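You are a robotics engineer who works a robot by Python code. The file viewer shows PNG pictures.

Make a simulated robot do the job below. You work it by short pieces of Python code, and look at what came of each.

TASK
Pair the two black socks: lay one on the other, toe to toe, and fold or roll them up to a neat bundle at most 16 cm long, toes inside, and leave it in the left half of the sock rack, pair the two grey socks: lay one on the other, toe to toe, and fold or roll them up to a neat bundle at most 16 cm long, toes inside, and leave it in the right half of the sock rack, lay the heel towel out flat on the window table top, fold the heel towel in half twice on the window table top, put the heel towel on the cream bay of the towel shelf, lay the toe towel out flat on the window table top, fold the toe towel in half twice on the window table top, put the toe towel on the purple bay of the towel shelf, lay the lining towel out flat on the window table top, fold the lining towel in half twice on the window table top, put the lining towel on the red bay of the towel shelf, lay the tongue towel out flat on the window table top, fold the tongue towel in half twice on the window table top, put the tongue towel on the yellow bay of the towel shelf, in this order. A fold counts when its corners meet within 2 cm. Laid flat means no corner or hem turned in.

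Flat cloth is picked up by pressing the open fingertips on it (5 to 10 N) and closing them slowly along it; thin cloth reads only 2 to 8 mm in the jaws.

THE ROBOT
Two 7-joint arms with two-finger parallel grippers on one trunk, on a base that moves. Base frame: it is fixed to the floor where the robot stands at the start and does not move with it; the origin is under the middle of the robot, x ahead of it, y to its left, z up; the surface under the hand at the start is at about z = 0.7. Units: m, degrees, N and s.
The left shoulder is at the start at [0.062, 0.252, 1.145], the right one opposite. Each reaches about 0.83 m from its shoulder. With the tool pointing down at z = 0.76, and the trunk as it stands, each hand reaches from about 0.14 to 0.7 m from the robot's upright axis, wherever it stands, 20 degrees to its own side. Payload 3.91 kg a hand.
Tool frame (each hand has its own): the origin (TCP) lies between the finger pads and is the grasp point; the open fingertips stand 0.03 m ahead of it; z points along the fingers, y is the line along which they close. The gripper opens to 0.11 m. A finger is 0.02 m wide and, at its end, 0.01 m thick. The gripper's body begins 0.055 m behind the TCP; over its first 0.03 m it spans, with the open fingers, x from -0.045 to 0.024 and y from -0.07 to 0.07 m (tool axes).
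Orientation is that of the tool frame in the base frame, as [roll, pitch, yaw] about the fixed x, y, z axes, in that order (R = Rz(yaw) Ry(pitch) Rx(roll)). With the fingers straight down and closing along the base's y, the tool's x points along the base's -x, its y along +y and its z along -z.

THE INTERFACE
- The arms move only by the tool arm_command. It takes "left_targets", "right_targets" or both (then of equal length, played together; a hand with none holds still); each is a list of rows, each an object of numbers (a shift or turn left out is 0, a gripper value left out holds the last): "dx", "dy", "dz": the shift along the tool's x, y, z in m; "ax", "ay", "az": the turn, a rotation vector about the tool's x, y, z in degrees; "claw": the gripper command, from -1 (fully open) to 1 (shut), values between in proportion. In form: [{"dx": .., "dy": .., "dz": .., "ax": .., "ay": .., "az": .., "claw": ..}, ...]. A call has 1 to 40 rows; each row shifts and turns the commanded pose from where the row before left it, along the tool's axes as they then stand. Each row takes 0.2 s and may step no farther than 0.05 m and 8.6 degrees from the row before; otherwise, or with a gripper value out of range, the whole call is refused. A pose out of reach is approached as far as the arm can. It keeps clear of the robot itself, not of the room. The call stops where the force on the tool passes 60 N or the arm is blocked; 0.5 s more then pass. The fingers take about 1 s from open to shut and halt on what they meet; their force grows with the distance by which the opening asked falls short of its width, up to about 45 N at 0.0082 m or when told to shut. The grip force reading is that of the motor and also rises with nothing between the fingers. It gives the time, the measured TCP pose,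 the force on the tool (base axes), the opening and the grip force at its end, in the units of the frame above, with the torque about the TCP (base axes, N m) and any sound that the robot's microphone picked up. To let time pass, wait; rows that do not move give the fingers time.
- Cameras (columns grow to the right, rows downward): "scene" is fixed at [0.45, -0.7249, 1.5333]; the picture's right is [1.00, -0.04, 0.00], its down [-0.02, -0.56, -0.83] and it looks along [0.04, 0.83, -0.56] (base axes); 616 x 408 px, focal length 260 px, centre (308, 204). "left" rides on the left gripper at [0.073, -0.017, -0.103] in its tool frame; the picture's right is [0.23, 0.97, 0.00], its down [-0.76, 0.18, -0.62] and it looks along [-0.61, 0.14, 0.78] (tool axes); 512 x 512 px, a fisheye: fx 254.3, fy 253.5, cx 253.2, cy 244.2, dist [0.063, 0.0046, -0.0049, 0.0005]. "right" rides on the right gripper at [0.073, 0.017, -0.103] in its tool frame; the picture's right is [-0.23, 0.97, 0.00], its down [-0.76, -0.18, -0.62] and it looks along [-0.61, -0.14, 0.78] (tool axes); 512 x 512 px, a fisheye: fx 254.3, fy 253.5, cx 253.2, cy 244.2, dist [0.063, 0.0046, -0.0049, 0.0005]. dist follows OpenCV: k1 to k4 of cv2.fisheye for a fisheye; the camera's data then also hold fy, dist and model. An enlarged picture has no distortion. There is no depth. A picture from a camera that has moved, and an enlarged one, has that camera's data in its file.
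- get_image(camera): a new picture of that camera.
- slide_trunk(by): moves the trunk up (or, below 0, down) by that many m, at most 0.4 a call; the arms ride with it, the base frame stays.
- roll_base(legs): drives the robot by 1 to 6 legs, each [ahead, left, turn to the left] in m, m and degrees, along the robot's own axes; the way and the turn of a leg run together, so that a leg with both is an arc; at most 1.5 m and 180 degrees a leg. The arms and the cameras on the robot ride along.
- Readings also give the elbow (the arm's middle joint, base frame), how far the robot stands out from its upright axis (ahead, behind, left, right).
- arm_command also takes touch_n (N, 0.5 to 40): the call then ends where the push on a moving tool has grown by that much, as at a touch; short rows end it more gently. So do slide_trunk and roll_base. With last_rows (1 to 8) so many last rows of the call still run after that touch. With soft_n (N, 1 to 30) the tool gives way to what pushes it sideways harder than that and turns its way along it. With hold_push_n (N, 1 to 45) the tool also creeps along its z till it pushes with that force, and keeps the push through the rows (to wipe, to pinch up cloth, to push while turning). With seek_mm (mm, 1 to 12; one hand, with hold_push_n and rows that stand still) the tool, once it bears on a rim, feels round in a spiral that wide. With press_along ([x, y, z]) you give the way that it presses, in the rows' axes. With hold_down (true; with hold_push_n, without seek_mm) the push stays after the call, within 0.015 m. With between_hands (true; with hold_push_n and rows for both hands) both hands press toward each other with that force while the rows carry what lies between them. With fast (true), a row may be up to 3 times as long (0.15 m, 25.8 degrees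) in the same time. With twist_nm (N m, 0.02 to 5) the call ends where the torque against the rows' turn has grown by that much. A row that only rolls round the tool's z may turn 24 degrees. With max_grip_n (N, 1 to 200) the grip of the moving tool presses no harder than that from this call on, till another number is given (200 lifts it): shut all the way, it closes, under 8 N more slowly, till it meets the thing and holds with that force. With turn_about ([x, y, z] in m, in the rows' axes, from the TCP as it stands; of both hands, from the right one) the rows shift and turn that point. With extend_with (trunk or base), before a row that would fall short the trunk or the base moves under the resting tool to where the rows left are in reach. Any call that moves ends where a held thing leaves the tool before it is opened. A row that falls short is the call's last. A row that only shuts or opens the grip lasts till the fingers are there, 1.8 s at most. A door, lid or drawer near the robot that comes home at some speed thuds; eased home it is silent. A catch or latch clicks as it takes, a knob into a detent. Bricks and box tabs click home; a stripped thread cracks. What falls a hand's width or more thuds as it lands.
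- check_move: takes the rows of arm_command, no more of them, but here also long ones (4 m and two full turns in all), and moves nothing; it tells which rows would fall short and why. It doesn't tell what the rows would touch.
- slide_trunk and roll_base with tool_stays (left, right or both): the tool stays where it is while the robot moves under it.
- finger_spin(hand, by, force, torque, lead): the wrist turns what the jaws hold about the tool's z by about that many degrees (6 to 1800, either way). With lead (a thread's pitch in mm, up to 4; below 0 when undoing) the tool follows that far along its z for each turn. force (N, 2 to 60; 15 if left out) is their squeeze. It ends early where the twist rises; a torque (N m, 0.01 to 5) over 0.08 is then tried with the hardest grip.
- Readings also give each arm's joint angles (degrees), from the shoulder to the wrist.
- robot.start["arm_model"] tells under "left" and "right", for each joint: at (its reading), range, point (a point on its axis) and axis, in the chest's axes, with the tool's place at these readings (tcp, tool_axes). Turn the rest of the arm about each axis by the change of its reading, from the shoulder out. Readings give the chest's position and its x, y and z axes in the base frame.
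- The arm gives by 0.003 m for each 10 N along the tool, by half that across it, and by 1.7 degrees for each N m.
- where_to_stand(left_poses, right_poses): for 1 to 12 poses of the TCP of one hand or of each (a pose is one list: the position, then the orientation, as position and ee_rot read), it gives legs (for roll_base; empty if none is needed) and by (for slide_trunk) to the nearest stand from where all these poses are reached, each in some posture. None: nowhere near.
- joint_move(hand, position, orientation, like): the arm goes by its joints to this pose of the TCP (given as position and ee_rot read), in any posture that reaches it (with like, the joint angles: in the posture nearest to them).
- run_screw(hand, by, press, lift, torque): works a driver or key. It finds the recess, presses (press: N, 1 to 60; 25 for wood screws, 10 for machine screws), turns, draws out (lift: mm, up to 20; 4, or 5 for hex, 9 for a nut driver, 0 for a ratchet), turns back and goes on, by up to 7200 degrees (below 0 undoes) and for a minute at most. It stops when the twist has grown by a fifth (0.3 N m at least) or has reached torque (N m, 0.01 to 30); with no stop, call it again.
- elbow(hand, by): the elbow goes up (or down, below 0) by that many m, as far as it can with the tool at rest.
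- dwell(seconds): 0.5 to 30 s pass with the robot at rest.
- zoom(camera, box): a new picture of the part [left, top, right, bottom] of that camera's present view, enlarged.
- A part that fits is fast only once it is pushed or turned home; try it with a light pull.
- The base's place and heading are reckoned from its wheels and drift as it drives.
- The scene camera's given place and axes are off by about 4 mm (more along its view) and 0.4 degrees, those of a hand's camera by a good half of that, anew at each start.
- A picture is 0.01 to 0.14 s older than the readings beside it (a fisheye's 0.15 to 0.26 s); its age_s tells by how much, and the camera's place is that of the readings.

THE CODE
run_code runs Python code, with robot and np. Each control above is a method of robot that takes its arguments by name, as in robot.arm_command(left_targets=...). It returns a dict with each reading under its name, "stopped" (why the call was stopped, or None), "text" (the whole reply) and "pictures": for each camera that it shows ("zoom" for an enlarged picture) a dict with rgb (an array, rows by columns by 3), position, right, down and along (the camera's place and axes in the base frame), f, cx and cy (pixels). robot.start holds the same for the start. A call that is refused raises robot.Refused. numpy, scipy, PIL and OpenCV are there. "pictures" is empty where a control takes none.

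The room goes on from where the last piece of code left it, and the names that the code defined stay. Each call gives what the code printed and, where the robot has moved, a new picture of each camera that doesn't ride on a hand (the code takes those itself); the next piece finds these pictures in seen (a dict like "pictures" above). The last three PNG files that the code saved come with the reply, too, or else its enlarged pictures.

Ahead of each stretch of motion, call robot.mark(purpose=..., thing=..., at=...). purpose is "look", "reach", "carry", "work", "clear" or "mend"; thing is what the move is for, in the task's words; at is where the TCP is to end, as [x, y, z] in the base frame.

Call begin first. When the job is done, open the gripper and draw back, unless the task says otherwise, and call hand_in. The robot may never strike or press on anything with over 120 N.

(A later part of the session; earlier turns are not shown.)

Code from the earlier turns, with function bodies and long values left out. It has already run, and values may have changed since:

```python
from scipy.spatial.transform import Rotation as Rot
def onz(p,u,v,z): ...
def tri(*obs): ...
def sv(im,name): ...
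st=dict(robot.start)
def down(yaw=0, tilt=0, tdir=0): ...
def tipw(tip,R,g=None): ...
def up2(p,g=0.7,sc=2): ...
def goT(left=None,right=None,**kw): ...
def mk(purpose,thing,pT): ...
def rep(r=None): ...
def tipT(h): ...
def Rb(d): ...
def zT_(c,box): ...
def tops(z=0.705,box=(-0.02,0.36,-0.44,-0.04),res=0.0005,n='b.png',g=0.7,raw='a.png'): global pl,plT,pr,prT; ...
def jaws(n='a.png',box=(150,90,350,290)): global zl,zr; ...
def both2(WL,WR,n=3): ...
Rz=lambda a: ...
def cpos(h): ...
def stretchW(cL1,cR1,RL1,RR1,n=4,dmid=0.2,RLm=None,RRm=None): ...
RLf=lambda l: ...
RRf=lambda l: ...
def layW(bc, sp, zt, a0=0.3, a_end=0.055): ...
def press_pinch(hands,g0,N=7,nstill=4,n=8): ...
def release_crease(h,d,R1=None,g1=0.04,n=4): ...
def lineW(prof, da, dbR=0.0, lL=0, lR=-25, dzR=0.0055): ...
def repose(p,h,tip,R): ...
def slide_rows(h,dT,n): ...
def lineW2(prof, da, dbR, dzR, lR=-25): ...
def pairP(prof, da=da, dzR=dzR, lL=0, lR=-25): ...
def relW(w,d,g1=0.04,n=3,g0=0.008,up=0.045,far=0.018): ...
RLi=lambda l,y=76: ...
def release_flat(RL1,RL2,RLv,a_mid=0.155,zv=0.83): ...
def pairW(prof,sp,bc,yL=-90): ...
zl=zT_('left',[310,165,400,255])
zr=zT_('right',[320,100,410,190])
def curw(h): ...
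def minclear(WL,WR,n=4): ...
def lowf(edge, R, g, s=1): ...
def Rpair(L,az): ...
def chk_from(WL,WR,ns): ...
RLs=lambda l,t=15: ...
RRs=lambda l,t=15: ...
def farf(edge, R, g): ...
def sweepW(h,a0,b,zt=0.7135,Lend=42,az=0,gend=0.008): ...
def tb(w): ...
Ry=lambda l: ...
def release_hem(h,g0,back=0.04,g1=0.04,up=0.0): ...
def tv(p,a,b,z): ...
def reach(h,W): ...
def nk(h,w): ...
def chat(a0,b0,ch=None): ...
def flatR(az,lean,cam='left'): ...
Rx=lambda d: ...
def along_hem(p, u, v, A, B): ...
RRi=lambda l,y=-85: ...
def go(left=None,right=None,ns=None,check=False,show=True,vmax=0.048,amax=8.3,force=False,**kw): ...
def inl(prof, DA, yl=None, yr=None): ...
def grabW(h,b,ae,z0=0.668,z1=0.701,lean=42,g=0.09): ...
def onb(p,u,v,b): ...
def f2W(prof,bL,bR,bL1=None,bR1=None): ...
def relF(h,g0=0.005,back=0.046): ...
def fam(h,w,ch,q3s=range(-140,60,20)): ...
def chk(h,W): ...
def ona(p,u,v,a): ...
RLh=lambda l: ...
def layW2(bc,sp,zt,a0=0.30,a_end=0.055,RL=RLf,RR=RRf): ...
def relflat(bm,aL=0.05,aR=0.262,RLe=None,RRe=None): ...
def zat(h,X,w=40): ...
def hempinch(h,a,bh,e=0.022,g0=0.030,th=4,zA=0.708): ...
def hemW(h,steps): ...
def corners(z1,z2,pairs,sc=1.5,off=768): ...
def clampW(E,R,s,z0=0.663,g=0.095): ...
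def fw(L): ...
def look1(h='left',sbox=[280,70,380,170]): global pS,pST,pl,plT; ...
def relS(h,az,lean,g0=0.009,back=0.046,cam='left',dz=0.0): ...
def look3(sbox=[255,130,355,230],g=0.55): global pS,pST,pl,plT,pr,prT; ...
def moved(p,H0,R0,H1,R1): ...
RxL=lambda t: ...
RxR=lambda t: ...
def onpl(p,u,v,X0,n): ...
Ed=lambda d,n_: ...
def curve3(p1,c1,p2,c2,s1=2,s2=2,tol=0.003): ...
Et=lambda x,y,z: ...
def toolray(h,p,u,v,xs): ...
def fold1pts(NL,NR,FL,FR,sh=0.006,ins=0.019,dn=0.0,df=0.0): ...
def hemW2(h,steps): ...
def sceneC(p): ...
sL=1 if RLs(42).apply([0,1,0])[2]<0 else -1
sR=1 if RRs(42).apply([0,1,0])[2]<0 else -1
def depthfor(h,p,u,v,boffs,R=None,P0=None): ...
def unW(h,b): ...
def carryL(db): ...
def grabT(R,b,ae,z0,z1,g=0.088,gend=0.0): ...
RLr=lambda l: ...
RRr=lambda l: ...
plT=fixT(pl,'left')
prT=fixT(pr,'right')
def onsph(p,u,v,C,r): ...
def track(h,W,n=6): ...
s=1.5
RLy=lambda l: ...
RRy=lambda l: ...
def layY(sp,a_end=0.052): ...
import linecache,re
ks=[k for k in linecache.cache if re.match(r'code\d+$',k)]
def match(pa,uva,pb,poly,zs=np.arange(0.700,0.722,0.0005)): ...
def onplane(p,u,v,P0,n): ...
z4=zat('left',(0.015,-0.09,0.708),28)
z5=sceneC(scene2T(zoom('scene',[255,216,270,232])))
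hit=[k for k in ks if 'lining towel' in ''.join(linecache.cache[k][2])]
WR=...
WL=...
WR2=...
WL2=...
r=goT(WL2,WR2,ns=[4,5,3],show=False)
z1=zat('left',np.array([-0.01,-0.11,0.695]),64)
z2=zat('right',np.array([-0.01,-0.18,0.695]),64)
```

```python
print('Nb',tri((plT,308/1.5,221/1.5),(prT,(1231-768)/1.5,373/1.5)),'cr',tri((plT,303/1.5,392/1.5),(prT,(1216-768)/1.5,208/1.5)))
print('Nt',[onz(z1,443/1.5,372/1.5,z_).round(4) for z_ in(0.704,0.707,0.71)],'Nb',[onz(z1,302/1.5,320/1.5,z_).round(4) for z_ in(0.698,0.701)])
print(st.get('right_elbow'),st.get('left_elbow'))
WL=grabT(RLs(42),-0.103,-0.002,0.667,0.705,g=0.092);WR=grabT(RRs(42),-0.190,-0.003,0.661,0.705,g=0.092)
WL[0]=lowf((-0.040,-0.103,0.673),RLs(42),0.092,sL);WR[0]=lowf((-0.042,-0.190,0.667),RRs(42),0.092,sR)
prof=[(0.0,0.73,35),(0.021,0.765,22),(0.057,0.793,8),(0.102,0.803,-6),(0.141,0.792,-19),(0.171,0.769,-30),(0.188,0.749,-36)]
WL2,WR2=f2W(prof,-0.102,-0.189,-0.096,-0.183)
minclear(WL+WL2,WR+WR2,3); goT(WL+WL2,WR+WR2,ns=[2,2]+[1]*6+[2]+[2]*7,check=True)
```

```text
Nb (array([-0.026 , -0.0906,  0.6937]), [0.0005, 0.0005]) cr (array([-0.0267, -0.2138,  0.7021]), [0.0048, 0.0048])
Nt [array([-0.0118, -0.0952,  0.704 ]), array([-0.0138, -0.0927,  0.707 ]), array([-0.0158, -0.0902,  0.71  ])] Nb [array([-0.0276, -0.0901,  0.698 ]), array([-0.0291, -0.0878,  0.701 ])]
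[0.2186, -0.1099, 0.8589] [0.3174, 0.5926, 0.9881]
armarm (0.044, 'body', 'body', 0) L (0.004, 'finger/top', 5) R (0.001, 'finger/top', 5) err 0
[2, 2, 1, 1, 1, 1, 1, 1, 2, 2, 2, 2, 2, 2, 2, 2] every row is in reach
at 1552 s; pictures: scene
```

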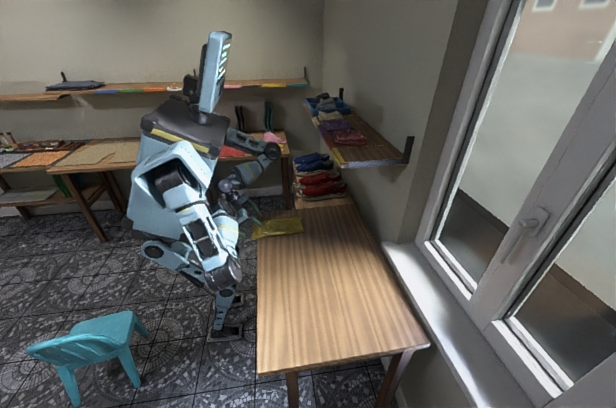

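```python
WL=grabT(RLs(42),-0.104,-0.002,0.667,0.705,g=0.092)
WL[0]=lowf((-0.040,-0.104,0.673),RLs(42),0.092,sL)
mk('reach','tongue towel',WL[-1][0])
r=goT(WL,WR,ns=[2,2]+[1]*6+[2],show=False);rep(r)
jaws(box=(190,130,320,260))
```

```text
t 1559.9 stop None
  left tip [ 0.002 -0.106  0.709] gap 0.0072 F [0.7, 0.3, 2.7] q [76.4, 18.7, -125.5, 131.5, -13.3, -99.5, 29.8] (0.034, 'finger/top')
  right tip [-0.001 -0.192  0.708] gap 0.0079 F [1.2, 1.3, 2.2] q [49.9, 35.4, -100.4, 134.4, -27.0, -85.9, 3.3] (0.035, 'finger/top')
at 1560 s; pictures: scene, a.png
```

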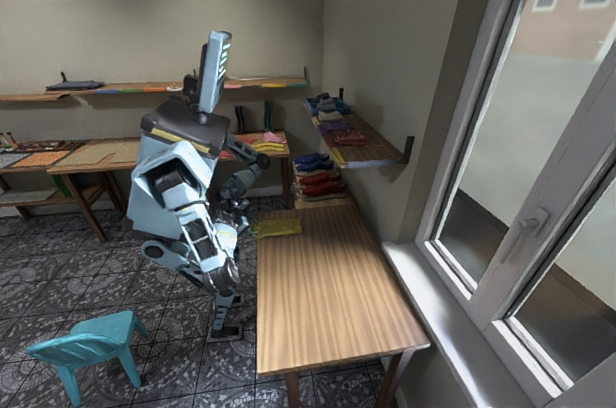

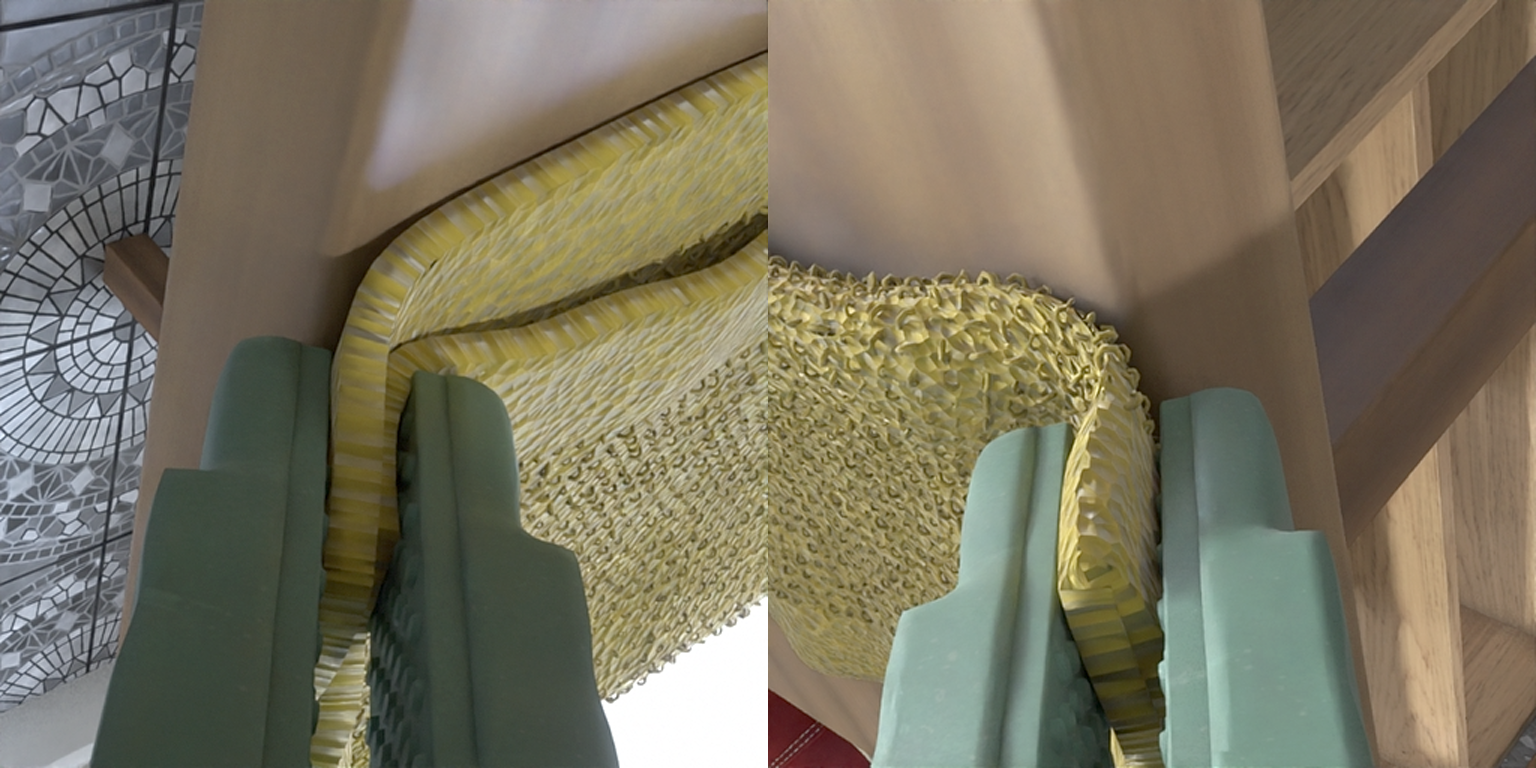

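```python
z1=zT_('left',[228,180,272,250]); sv(up2(z1,0.45,1.5),'a.png')
print('L3',depthfor('left',zl,392/1.5,520/1.5,[0.006,0.009,0.012]));print('L4',depthfor('left',zl,348/1.5,570/1.5,[0.011,0.014,0.017]))
print('cr',depthfor('right',zr,(1095-768)/1.5,595/1.5,[0.016,0.022,0.028]))
```

```text
L3 [(0.006, 0.0183, [0.0011, 0.0026, 0.0107], 0.136), (0.009, 0.0212, [0.0032, 0.002, 0.0072], 0.131), (0.012, 0.0241, [0.0054, 0.0015, 0.0036], 0.127)]
L4 [(0.011, 0.0301, [0.0028, -0.002, -0.002], 0.123), (0.014, 0.0328, [0.005, -0.0024, -0.0053], 0.119), (0.017, 0.0354, [0.0072, -0.0029, -0.0086], 0.115)]
cr [(0.016, 0.0292, [0.0079, -0.0004, -0.0023], 0.119), (0.022, 0.0343, [0.0124, 0.0009, -0.0089], 0.111), (0.028, 0.0395, [0.0168, 0.0022, -0.0154], 0.103)]
at 1560 s; pictures: a.png
```

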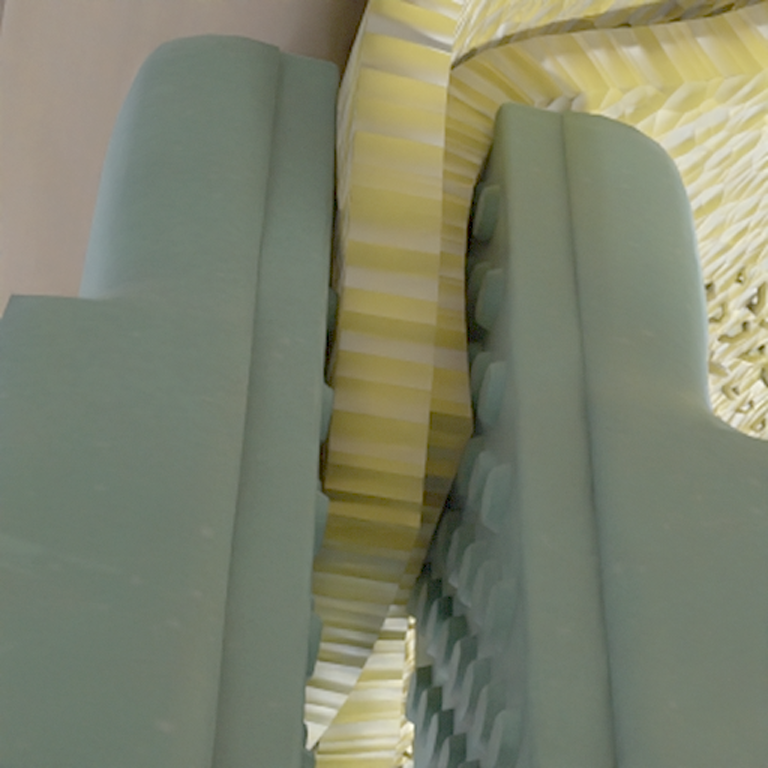

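```python
prof=[(0.001,0.73,35),(0.023,0.766,22),(0.060,0.795,8),(0.108,0.806,-6),(0.150,0.795,-19),(0.182,0.771,-30),(0.201,0.750,-36)]
WL,WR=f2W(prof,-0.106,-0.192,-0.0915,-0.1775)
minclear(WL,WR,3); print(track('right',WR)); goT(WL,WR,ns=[2]*7,check=True)
mk('work','tongue towel',WL[-1][0])
r=goT(WL,WR,ns=[2]*7,show=False);rep(r)
z2=zat('left',np.array([0.222,-0.085,0.725]),50);z3=zat('right',np.array([0.222,-0.195,0.725]),50)
sv(np.hstack([up2(z2,0.6,1.5),up2(z3,0.6,1.5)]),'d.png')
tops(0.706,(0.06,0.28,-0.24,-0.04),0.0004,g=0.6,raw='a.png')
```

```text
armarm (0.046, 'body', 'body', 2) L (0.039, 'finger/top', 0) R (0.04, 'finger/top', 0) err 0
(array([ 95.6, -23. , -90.1,  16.6, 110.2, -89.1, -49. ]), 1.251, (0.038, 'finger/top'))
[2, 2, 2, 2, 2, 2, 2] every row is in reach
t 1563.2 stop None
  left tip [ 0.2   -0.091  0.749] gap 0.0066 F [0.0, -0.9, 0.2] q [92.3, 14.6, -83.8, 61.2, 105.6, -91.4, -40.7] (0.058, 'finger/top')
  right tip [ 0.201 -0.177  0.749] gap 0.005 F [-1.4, -0.1, 0.2] q [80.5, 8.7, -58.5, 59.1, 82.5, -105.3, -41.0] (0.056, 'finger/top')
at 1563 s; pictures: scene, d.png, b.png, a.png
```

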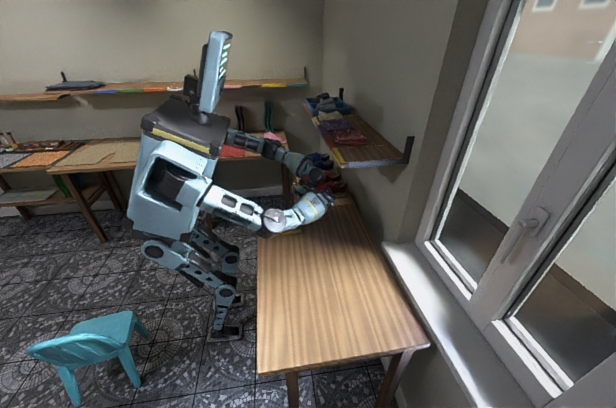

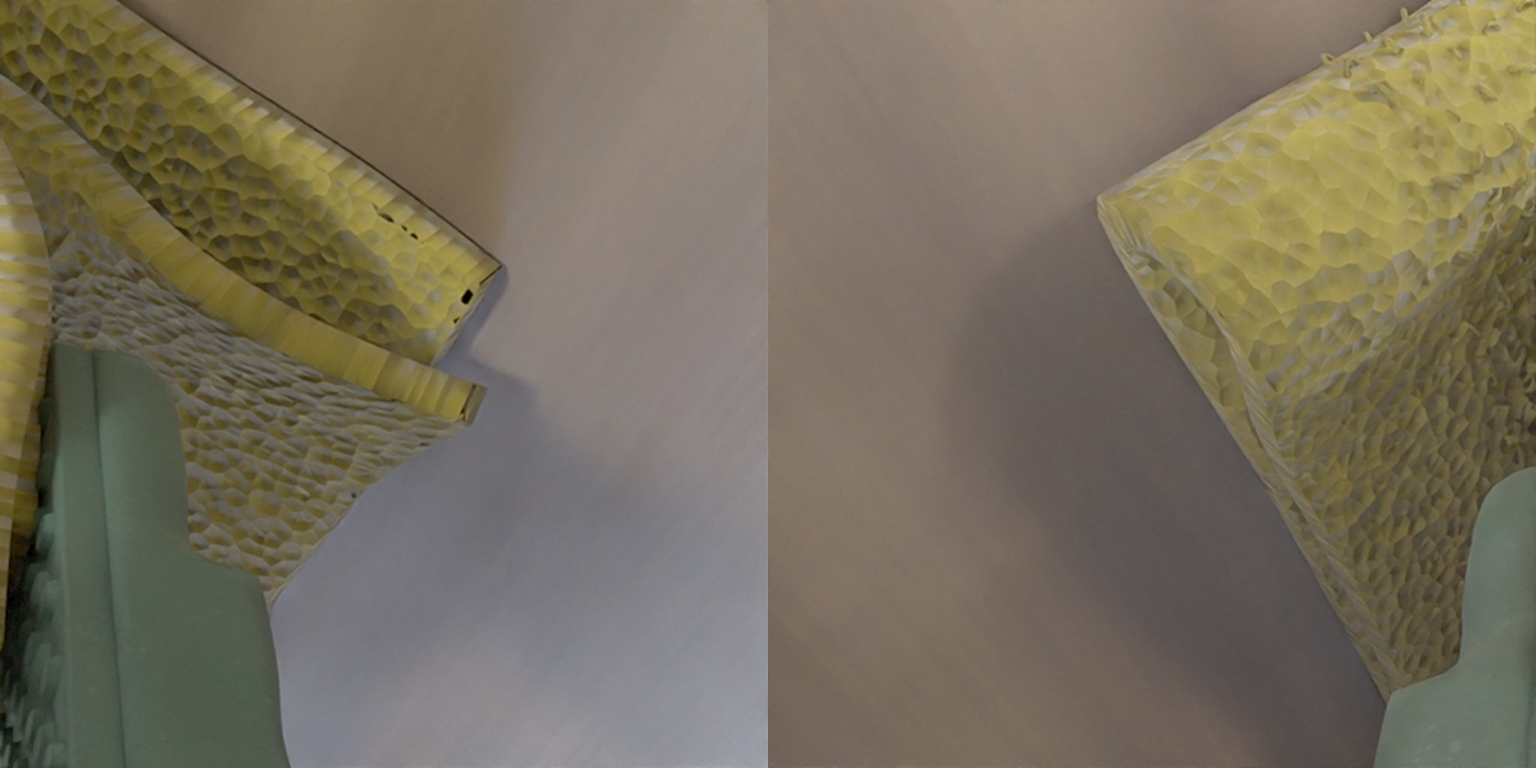

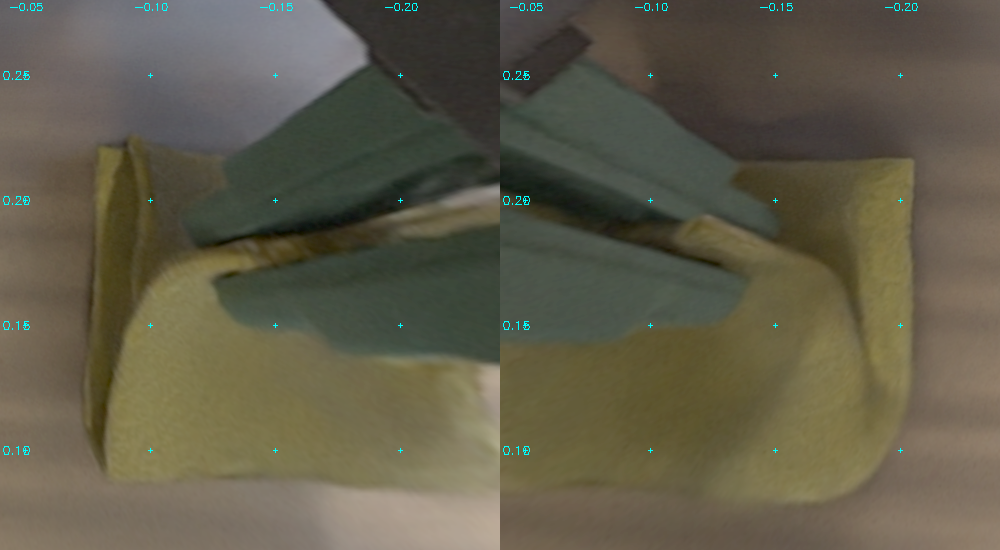

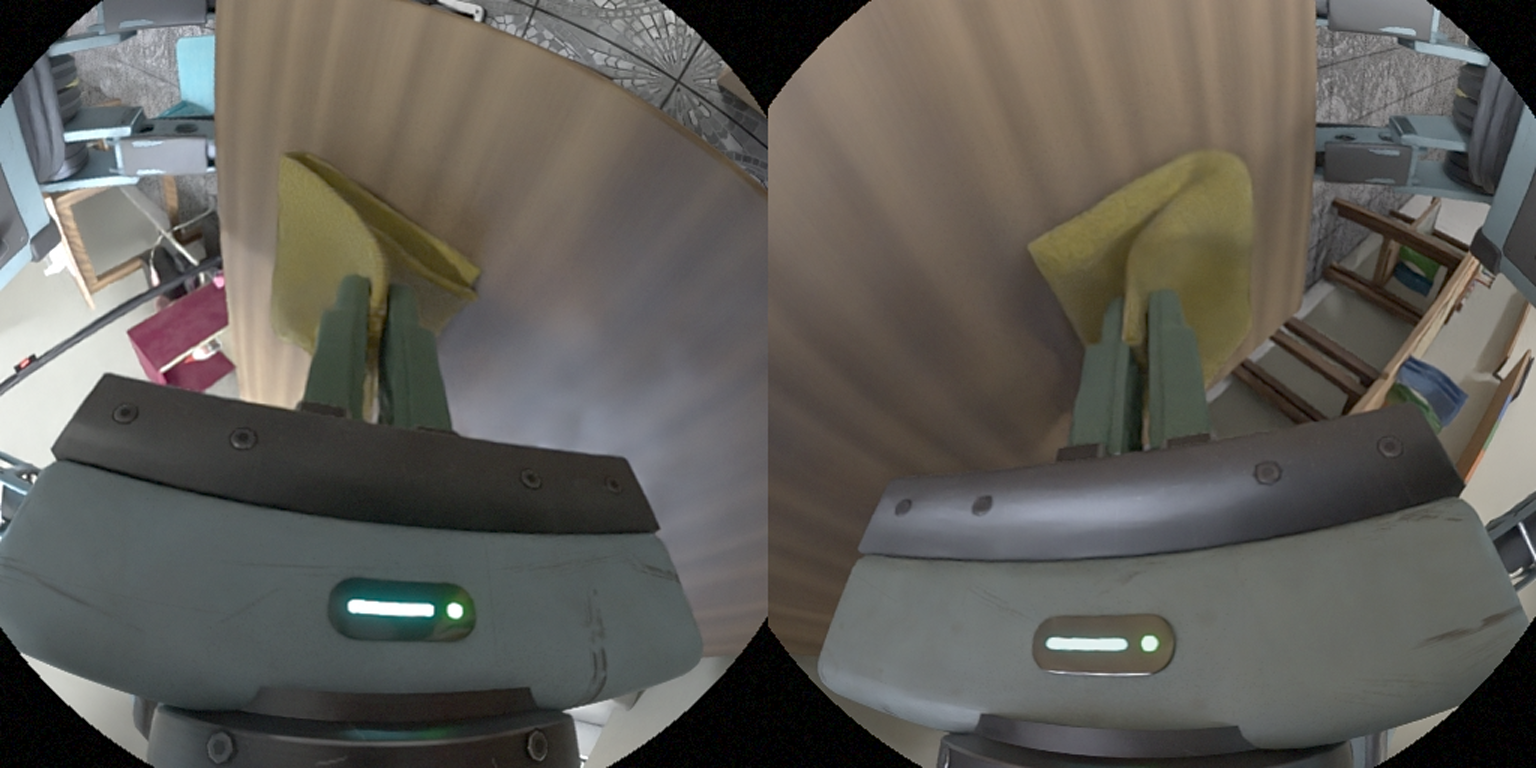

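```python
print('L1',onz(z2,500/1.5,268/1.5,0.7005).round(4),'L2',[onz(z2,472/1.5,420/1.5,z_).round(4) for z_ in(0.712,0.716)],'crF',[onz(z3,(1100-768)/1.5,205/1.5,z_).round(4) for z_ in(0.704,0.708)])
WL=[tipw((0.199,-0.0935,0.736),RLs(-40)),tipw((0.197,-0.095,0.724),RLs(-42))];WR=[tipw((0.195,-0.179,0.736),RRs(-40)),tipw((0.190,-0.180,0.724),RRs(-42))]
minclear(WL,WR,2)
mk('work','tongue towel',WL[-1][0])
r=goT(WL,WR,ns=[1,2],show=False);rep(r)
z2=zat('left',np.array([0.215,-0.088,0.72]),50);z3=zat('right',np.array([0.212,-0.192,0.72]),50)
sv(np.hstack([up2(z2,0.6,1.5),up2(z3,0.6,1.5)]),'d.png')
tops(0.706,(0.06,0.28,-0.24,-0.04),0.0004,g=0.6,raw=None)
```

```text
L1 [ 0.221  -0.0825  0.7005] L2 [array([ 0.2282, -0.0894,  0.712 ]), array([ 0.2289, -0.0864,  0.716 ])] crF [array([ 0.2155, -0.2029,  0.704 ]), array([ 0.2163, -0.2052,  0.708 ])]
armarm (0.045, 'body', 'body', 1) L (0.029, 'finger/top', 3) R (0.029, 'finger/top', 3) err 0
t 1564.3 stop None
  left tip [ 0.198 -0.095  0.724] gap 0.0066 F [-0.6, -0.1, -0.1] q [90.2, 7.7, -84.0, 46.4, 106.8, -95.7, -47.2] (0.028, 'finger/top')
  right tip [ 0.191 -0.18   0.724] gap 0.005 F [1.1, 0.7, 1.1] q [80.1, 5.2, -59.0, 48.3, 83.4, -106.5, -45.9] (0.027, 'finger/top')
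at 1564 s; pictures: scene, d.png, b.png
```

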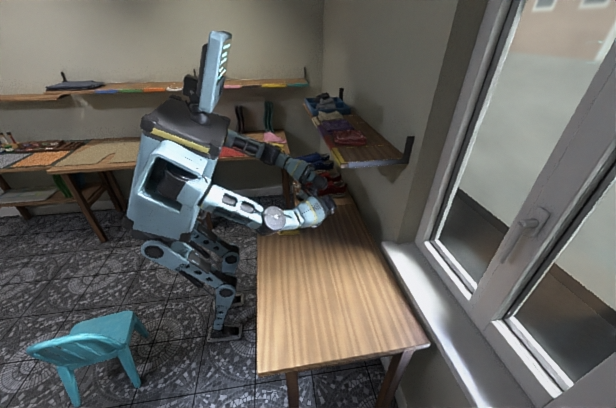

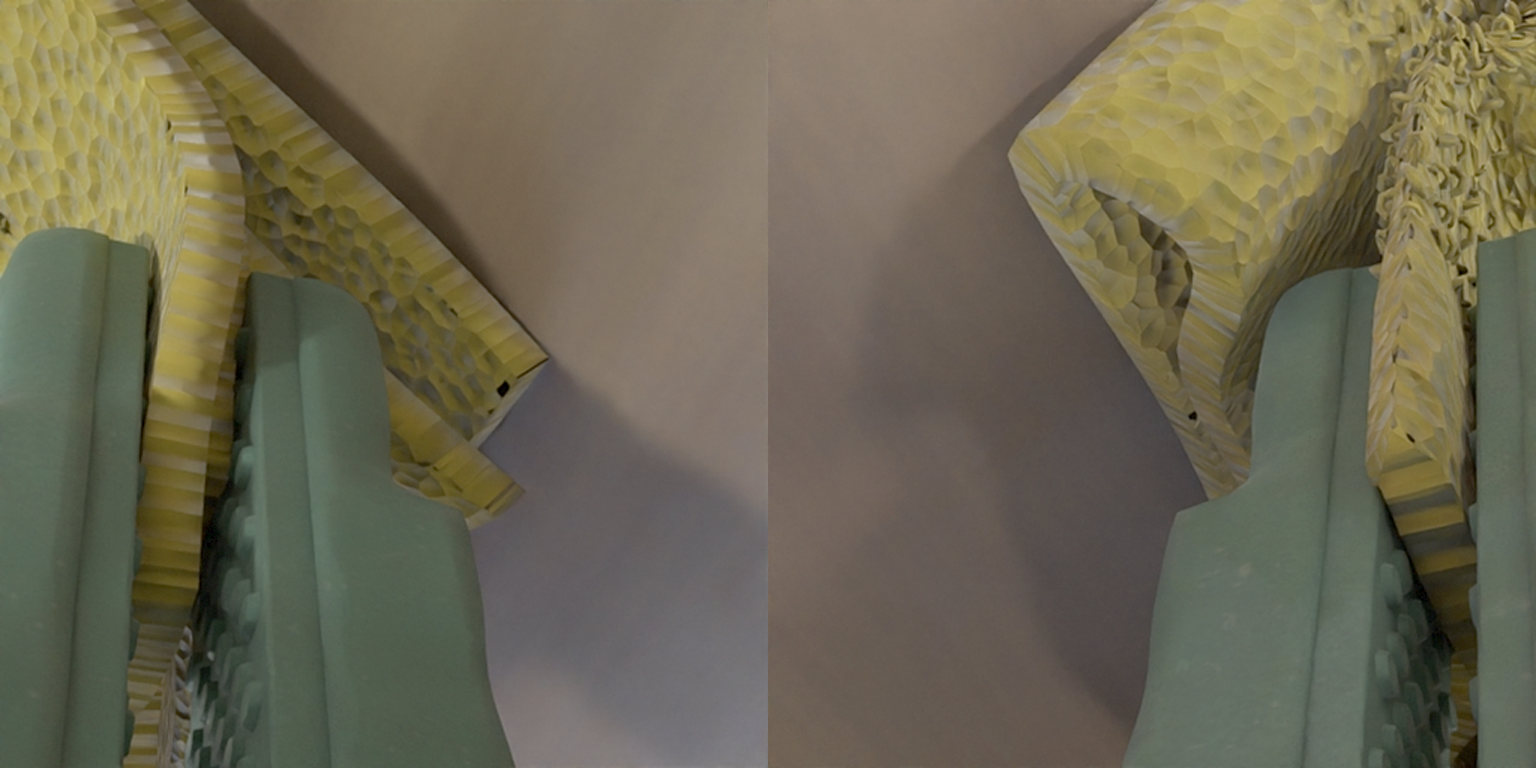

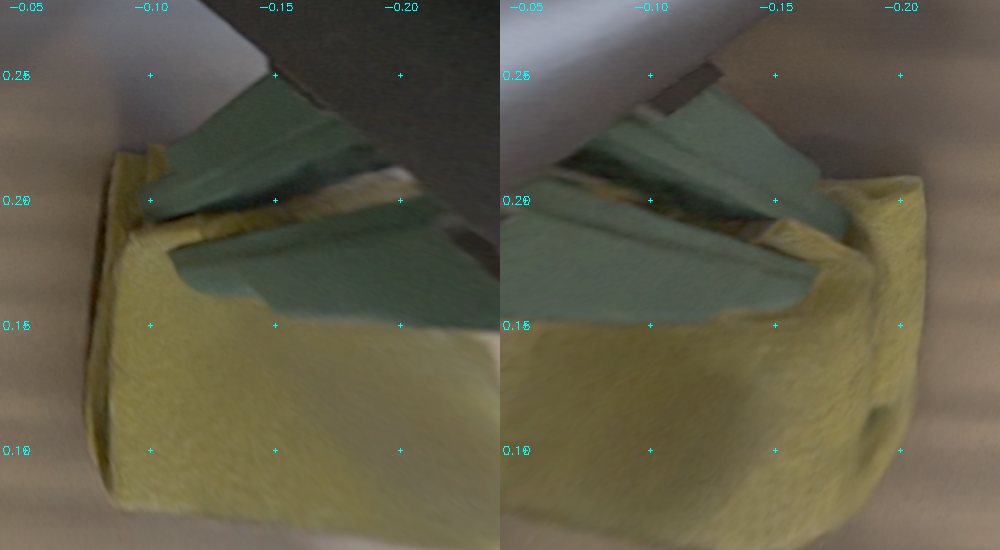

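```python
print('L1',onz(z2,549/1.5,360/1.5,0.7005).round(4),'L2',[onz(z2,497/1.5,512/1.5,z_).round(4) for z_ in(0.712,0.716)],'crF',[onz(z3,(1010-768)/1.5,152/1.5,z_).round(4) for z_ in(0.704,0.708)])
print('L3',depthfor('left',z2,222/1.5,480/1.5,[0.009,0.013]));print('L4',depthfor('left',z2,168/1.5,585/1.5,[0.012,0.016]))
print('cr',depthfor('right',z3,(1410-768)/1.5,460/1.5,[0.018,0.022,0.026]))
print(tipT('left'),tipT('right'))
```

```text
L1 [ 0.2185 -0.0911  0.7005] L2 [array([ 0.2248, -0.0967,  0.712 ]), array([ 0.2262, -0.0927,  0.716 ])] crF [array([ 0.2083, -0.206 ,  0.704 ]), array([ 0.2097, -0.2089,  0.708 ])]
L3 [(0.009, 0.0214, [0.0031, 0.0038, 0.007], 0.13), (0.013, 0.0252, [0.006, 0.003, 0.0023], 0.125)]
L4 [(0.012, 0.0343, [0.0027, 0.0002, -0.0062], 0.119), (0.016, 0.0376, [0.0057, -0.0005, -0.0105], 0.114)]
cr [(0.018, 0.0262, [0.0106, 0.0009, 0.0001], 0.119), (0.022, 0.0298, [0.0135, 0.0018, -0.0044], 0.114), (0.026, 0.0334, [0.0165, 0.0026, -0.0089], 0.108)]
[ 0.19767094 -0.09513205  0.72432019] [ 0.19137659 -0.17971294  0.72384005]
at 1564 s; pictures: none, as the robot has not moved
```

```python
WL=[tipw((0.197,-0.098,0.7285),RLs(-42)),tipw((0.196,-0.104,0.7275),RLs(-42))];WR=[tipw((0.189,-0.183,0.7295),RRs(-42)),tipw((0.184,-0.188,0.7285),RRs(-42))]
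mk('work','tongue towel',WL[-1][0])
r=goT(WL,WR,ns=[1,1],show=False);rep(r)
z2=zat('left',np.array([0.215,-0.093,0.72]),50);z3=zat('right',np.array([0.208,-0.198,0.72]),50)
sv(np.hstack([up2(z2,0.6,1.5),up2(z3,0.6,1.5)]),'d.png')
```

```text
t 1565.1 stop None
  left tip [ 0.199 -0.104  0.727] gap 0.0066 F [-0.4, 0.3, -0.4] q [90.3, 6.5, -83.6, 45.5, 107.0, -95.9, -46.2] (0.031, 'finger/top')
  right tip [ 0.184 -0.186  0.726] gap 0.005 F [1.7, 0.8, -0.7] q [78.5, 7.9, -58.4, 54.1, 83.8, -107.0, -43.3] (0.031, 'finger/top')
at 1565 s; pictures: scene, d.png
```

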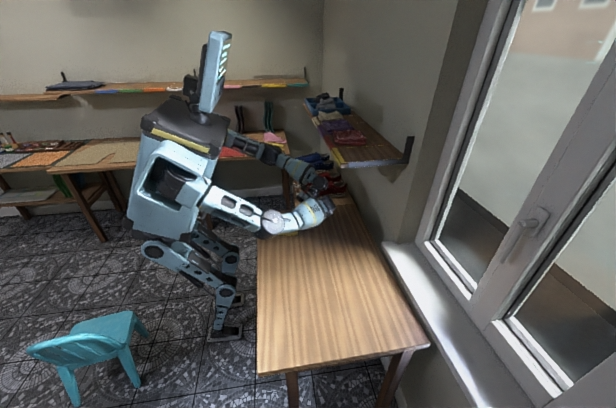

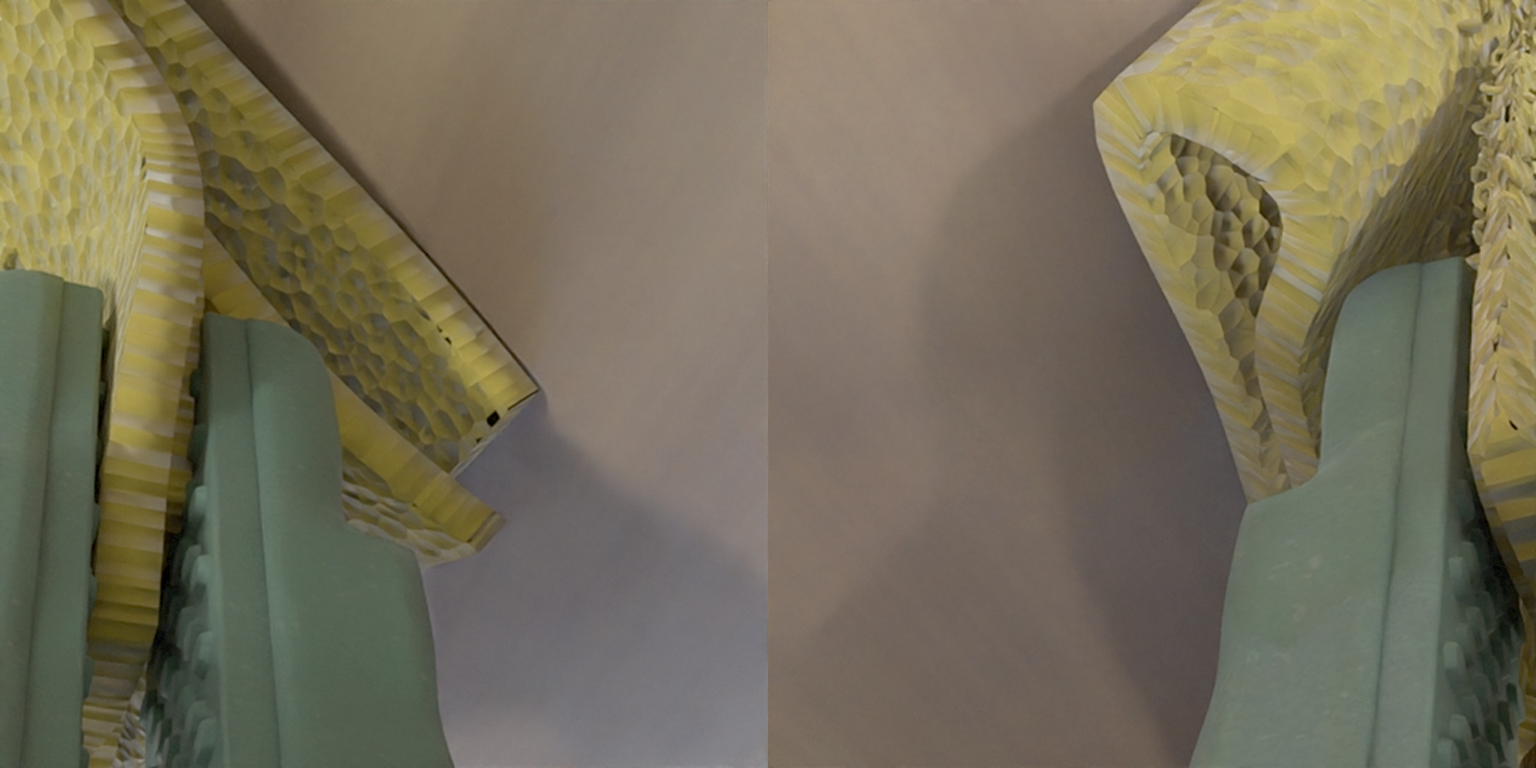

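```python
print('L1',onz(z2,540/1.5,391/1.5,0.7005).round(4),'L2',[onz(z2,478/1.5,551/1.5,z_).round(4) for z_ in(0.712,0.716)],'crF',[onz(z3,(1095-768)/1.5,103/1.5,z_).round(4) for z_ in(0.704,0.708)])
print(tipT('left'),tipT('right'))
tops(0.706,(0.04,0.26,-0.26,-0.06),0.0004,g=0.6,raw='a.png')
```

```text
L1 [ 0.2193 -0.0981  0.7005] L2 [array([ 0.2253, -0.1054,  0.712 ]), array([ 0.2266, -0.1015,  0.716 ])] crF [array([ 0.1966, -0.2115,  0.704 ]), array([ 0.1981, -0.2143,  0.708 ])]
[ 0.19860428 -0.1043007   0.72704644] [ 0.18395157 -0.18599389  0.72640732]
at 1565 s; pictures: b.png, a.png
```

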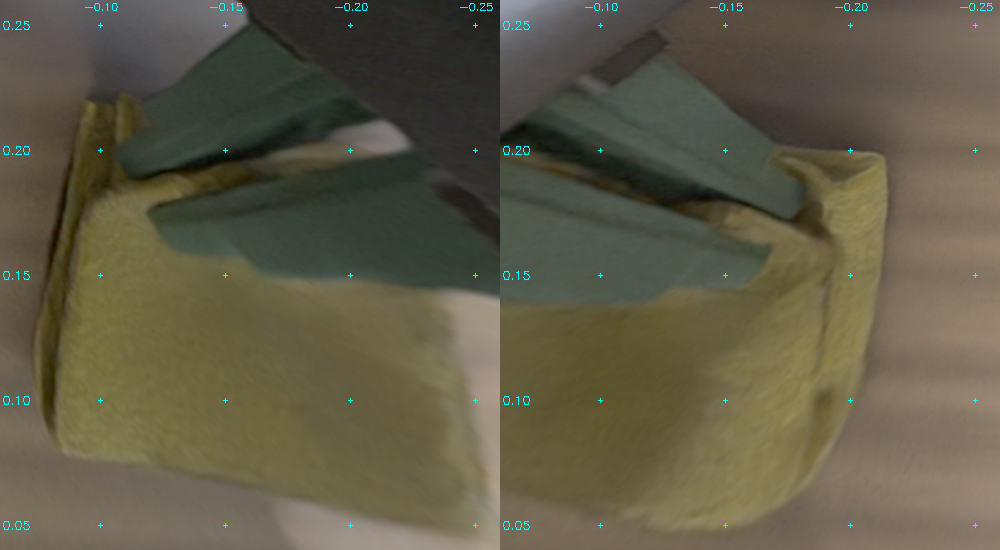

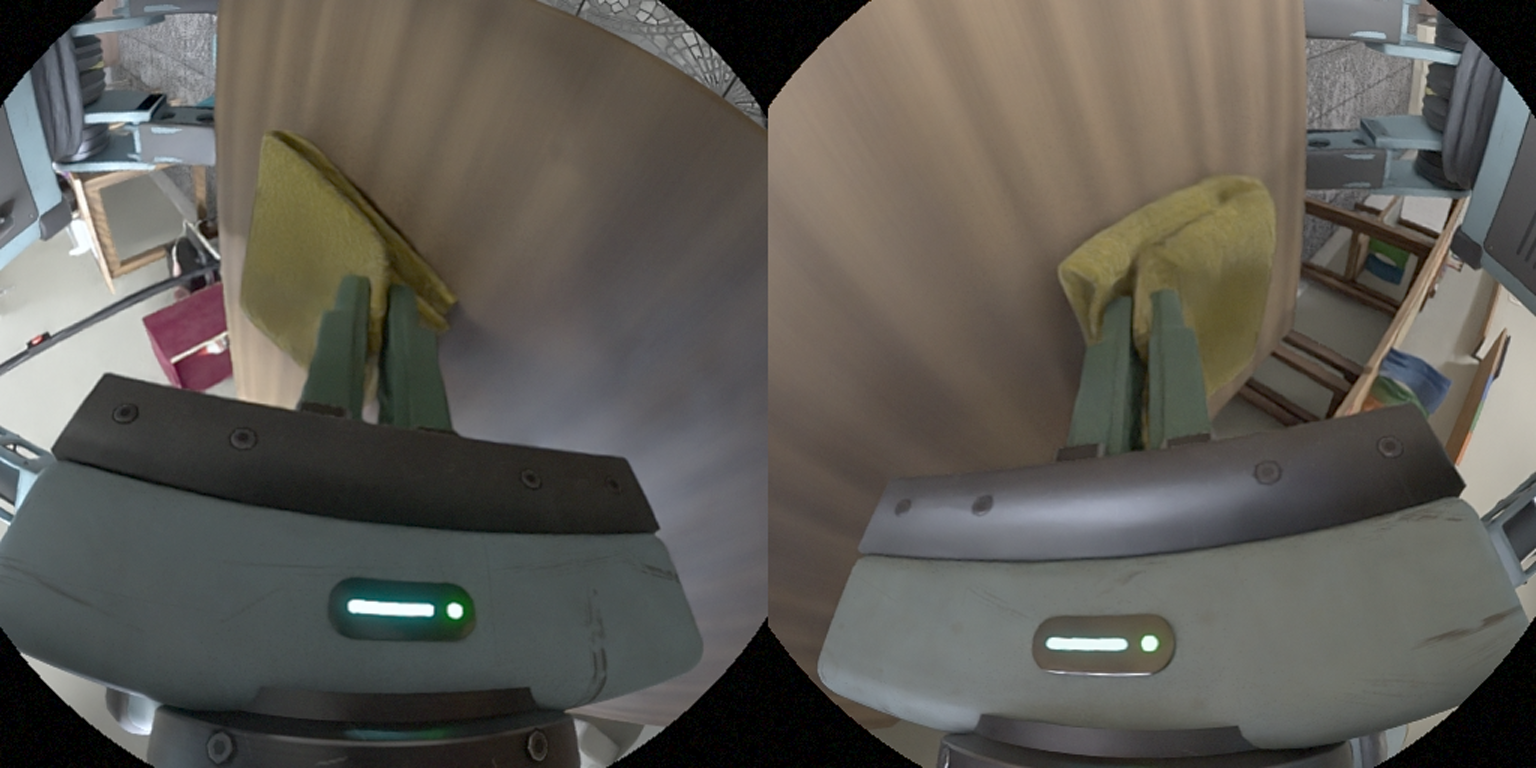

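```python
WL=[tipw((0.194,-0.104,0.748),Rz(-2)*RLs(-37)),tipw((0.189,-0.112,0.753),Rz(-11)*RLs(-35))];WR=[tipw((0.180,-0.186,0.748),Rz(-2)*RRs(-37)),tipw((0.168,-0.194,0.753),Rz(-11)*RRs(-35))]
minclear(WL,WR,2); goT(WL,WR,ns=[2,2],check=True)
mk('mend','tongue towel',WL[-1][0])
r=goT(WL,WR,ns=[2,2],show=False);rep(r)
z2=zat('left',np.array([0.215,-0.1,0.712]),50);z3=zat('right',np.array([0.195,-0.208,0.712]),50)
sv(np.hstack([up2(z2,0.6,1.5),up2(z3,0.6,1.5)]),'d.png')
tops(0.706,(0.04,0.26,-0.26,-0.06),0.0004,g=0.6,raw=None)
```

```text
armarm (0.043, 'body', 'body', 0) L (0.044, 'finger/top', 0) R (0.044, 'finger/top', 0) err 0
[2, 2] every row is in reach
t 1566.6 stop None
  left tip [ 0.188 -0.111  0.753] gap 0.0065 F [-0.6, 0.1, 0.5] q [94.4, 9.2, -87.3, 59.2, 105.0, -93.8, -47.1] (0.062, 'finger/top')
  right tip [ 0.169 -0.195  0.754] gap 0.005 F [0.8, -0.2, 0.5] q [75.4, 20.4, -59.0, 79.1, 87.2, -97.9, -24.5] (0.062, 'finger/top')
at 1567 s; pictures: scene, d.png, b.png
```

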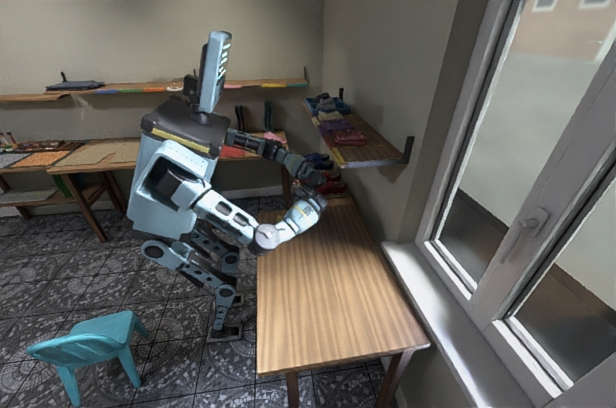

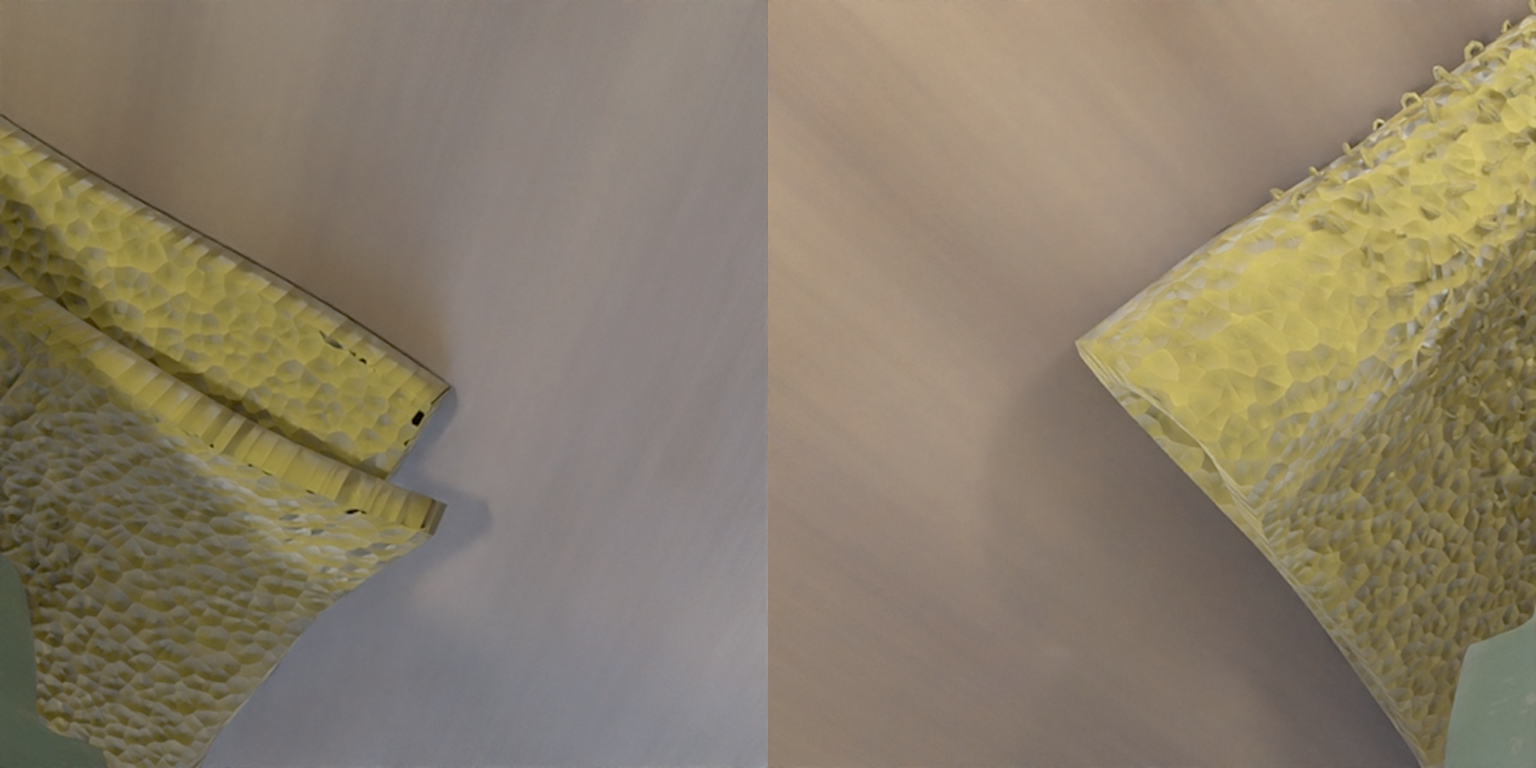

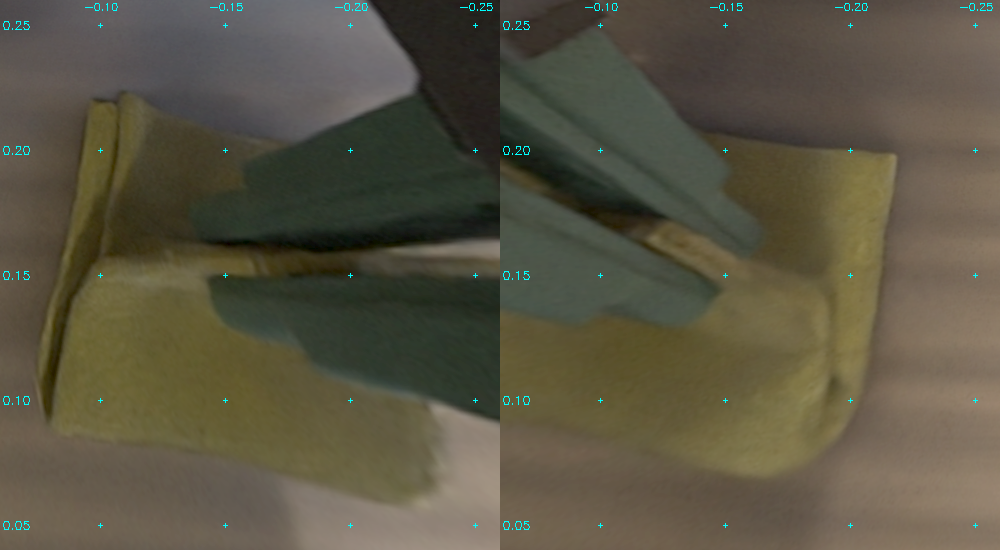

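```python
print('L1',onz(z2,451/1.5,389/1.5,0.7005).round(4),'L2',[onz(z2,432/1.5,534/1.5,z_).round(4) for z_ in(0.712,0.716)],'crF',[onz(z3,(1077-768)/1.5,346/1.5,z_).round(4) for z_ in(0.704,0.708)])
WL=[tipw((0.194,-0.1125,0.742),Rz(-10)*RLs(-40)),tipw((0.195,-0.1125,0.7255),Rz(-10)*RLs(-42))];WR=[tipw((0.175,-0.196,0.742),Rz(-10)*RRs(-40)),tipw((0.176,-0.196,0.7265),Rz(-10)*RRs(-42))]
minclear(WL,WR,2)
mk('work','tongue towel',WL[-1][0])
r=goT(WL,WR,ns=[1,2],show=False);rep(r)
z2=zat('left',np.array([0.213,-0.102,0.72]),50);z3=zat('right',np.array([0.195,-0.208,0.72]),50)
sv(np.hstack([up2(z2,0.6,1.5),up2(z3,0.6,1.5)]),'d.png')
tops(0.706,(0.04,0.26,-0.26,-0.06),0.0004,g=0.6,raw=None)
```

```text
L1 [ 0.2198 -0.0996  0.7005] L2 [array([ 0.2256, -0.1073,  0.712 ]), array([ 0.2265, -0.1048,  0.716 ])] crF [array([ 0.1983, -0.2163,  0.704 ]), array([ 0.1981, -0.2188,  0.708 ])]
armarm (0.046, 'body', 'body', 1) L (0.029, 'finger/top', 3) R (0.031, 'finger/top', 3) err 0
t 1567.7 stop None
  left tip [ 0.193 -0.114  0.724] gap 0.0066 F [0.4, 0.2, 0.3] q [92.0, -1.0, -87.7, 35.7, 106.2, -100.2, -57.0] (0.029, 'finger/top')
  right tip [ 0.176 -0.198  0.726] gap 0.005 F [0.2, 0.6, -0.2] q [76.0, 15.5, -59.6, 64.6, 89.2, -100.3, -32.7] (0.03, 'finger/top')
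at 1568 s; pictures: scene, d.png, b.png
```

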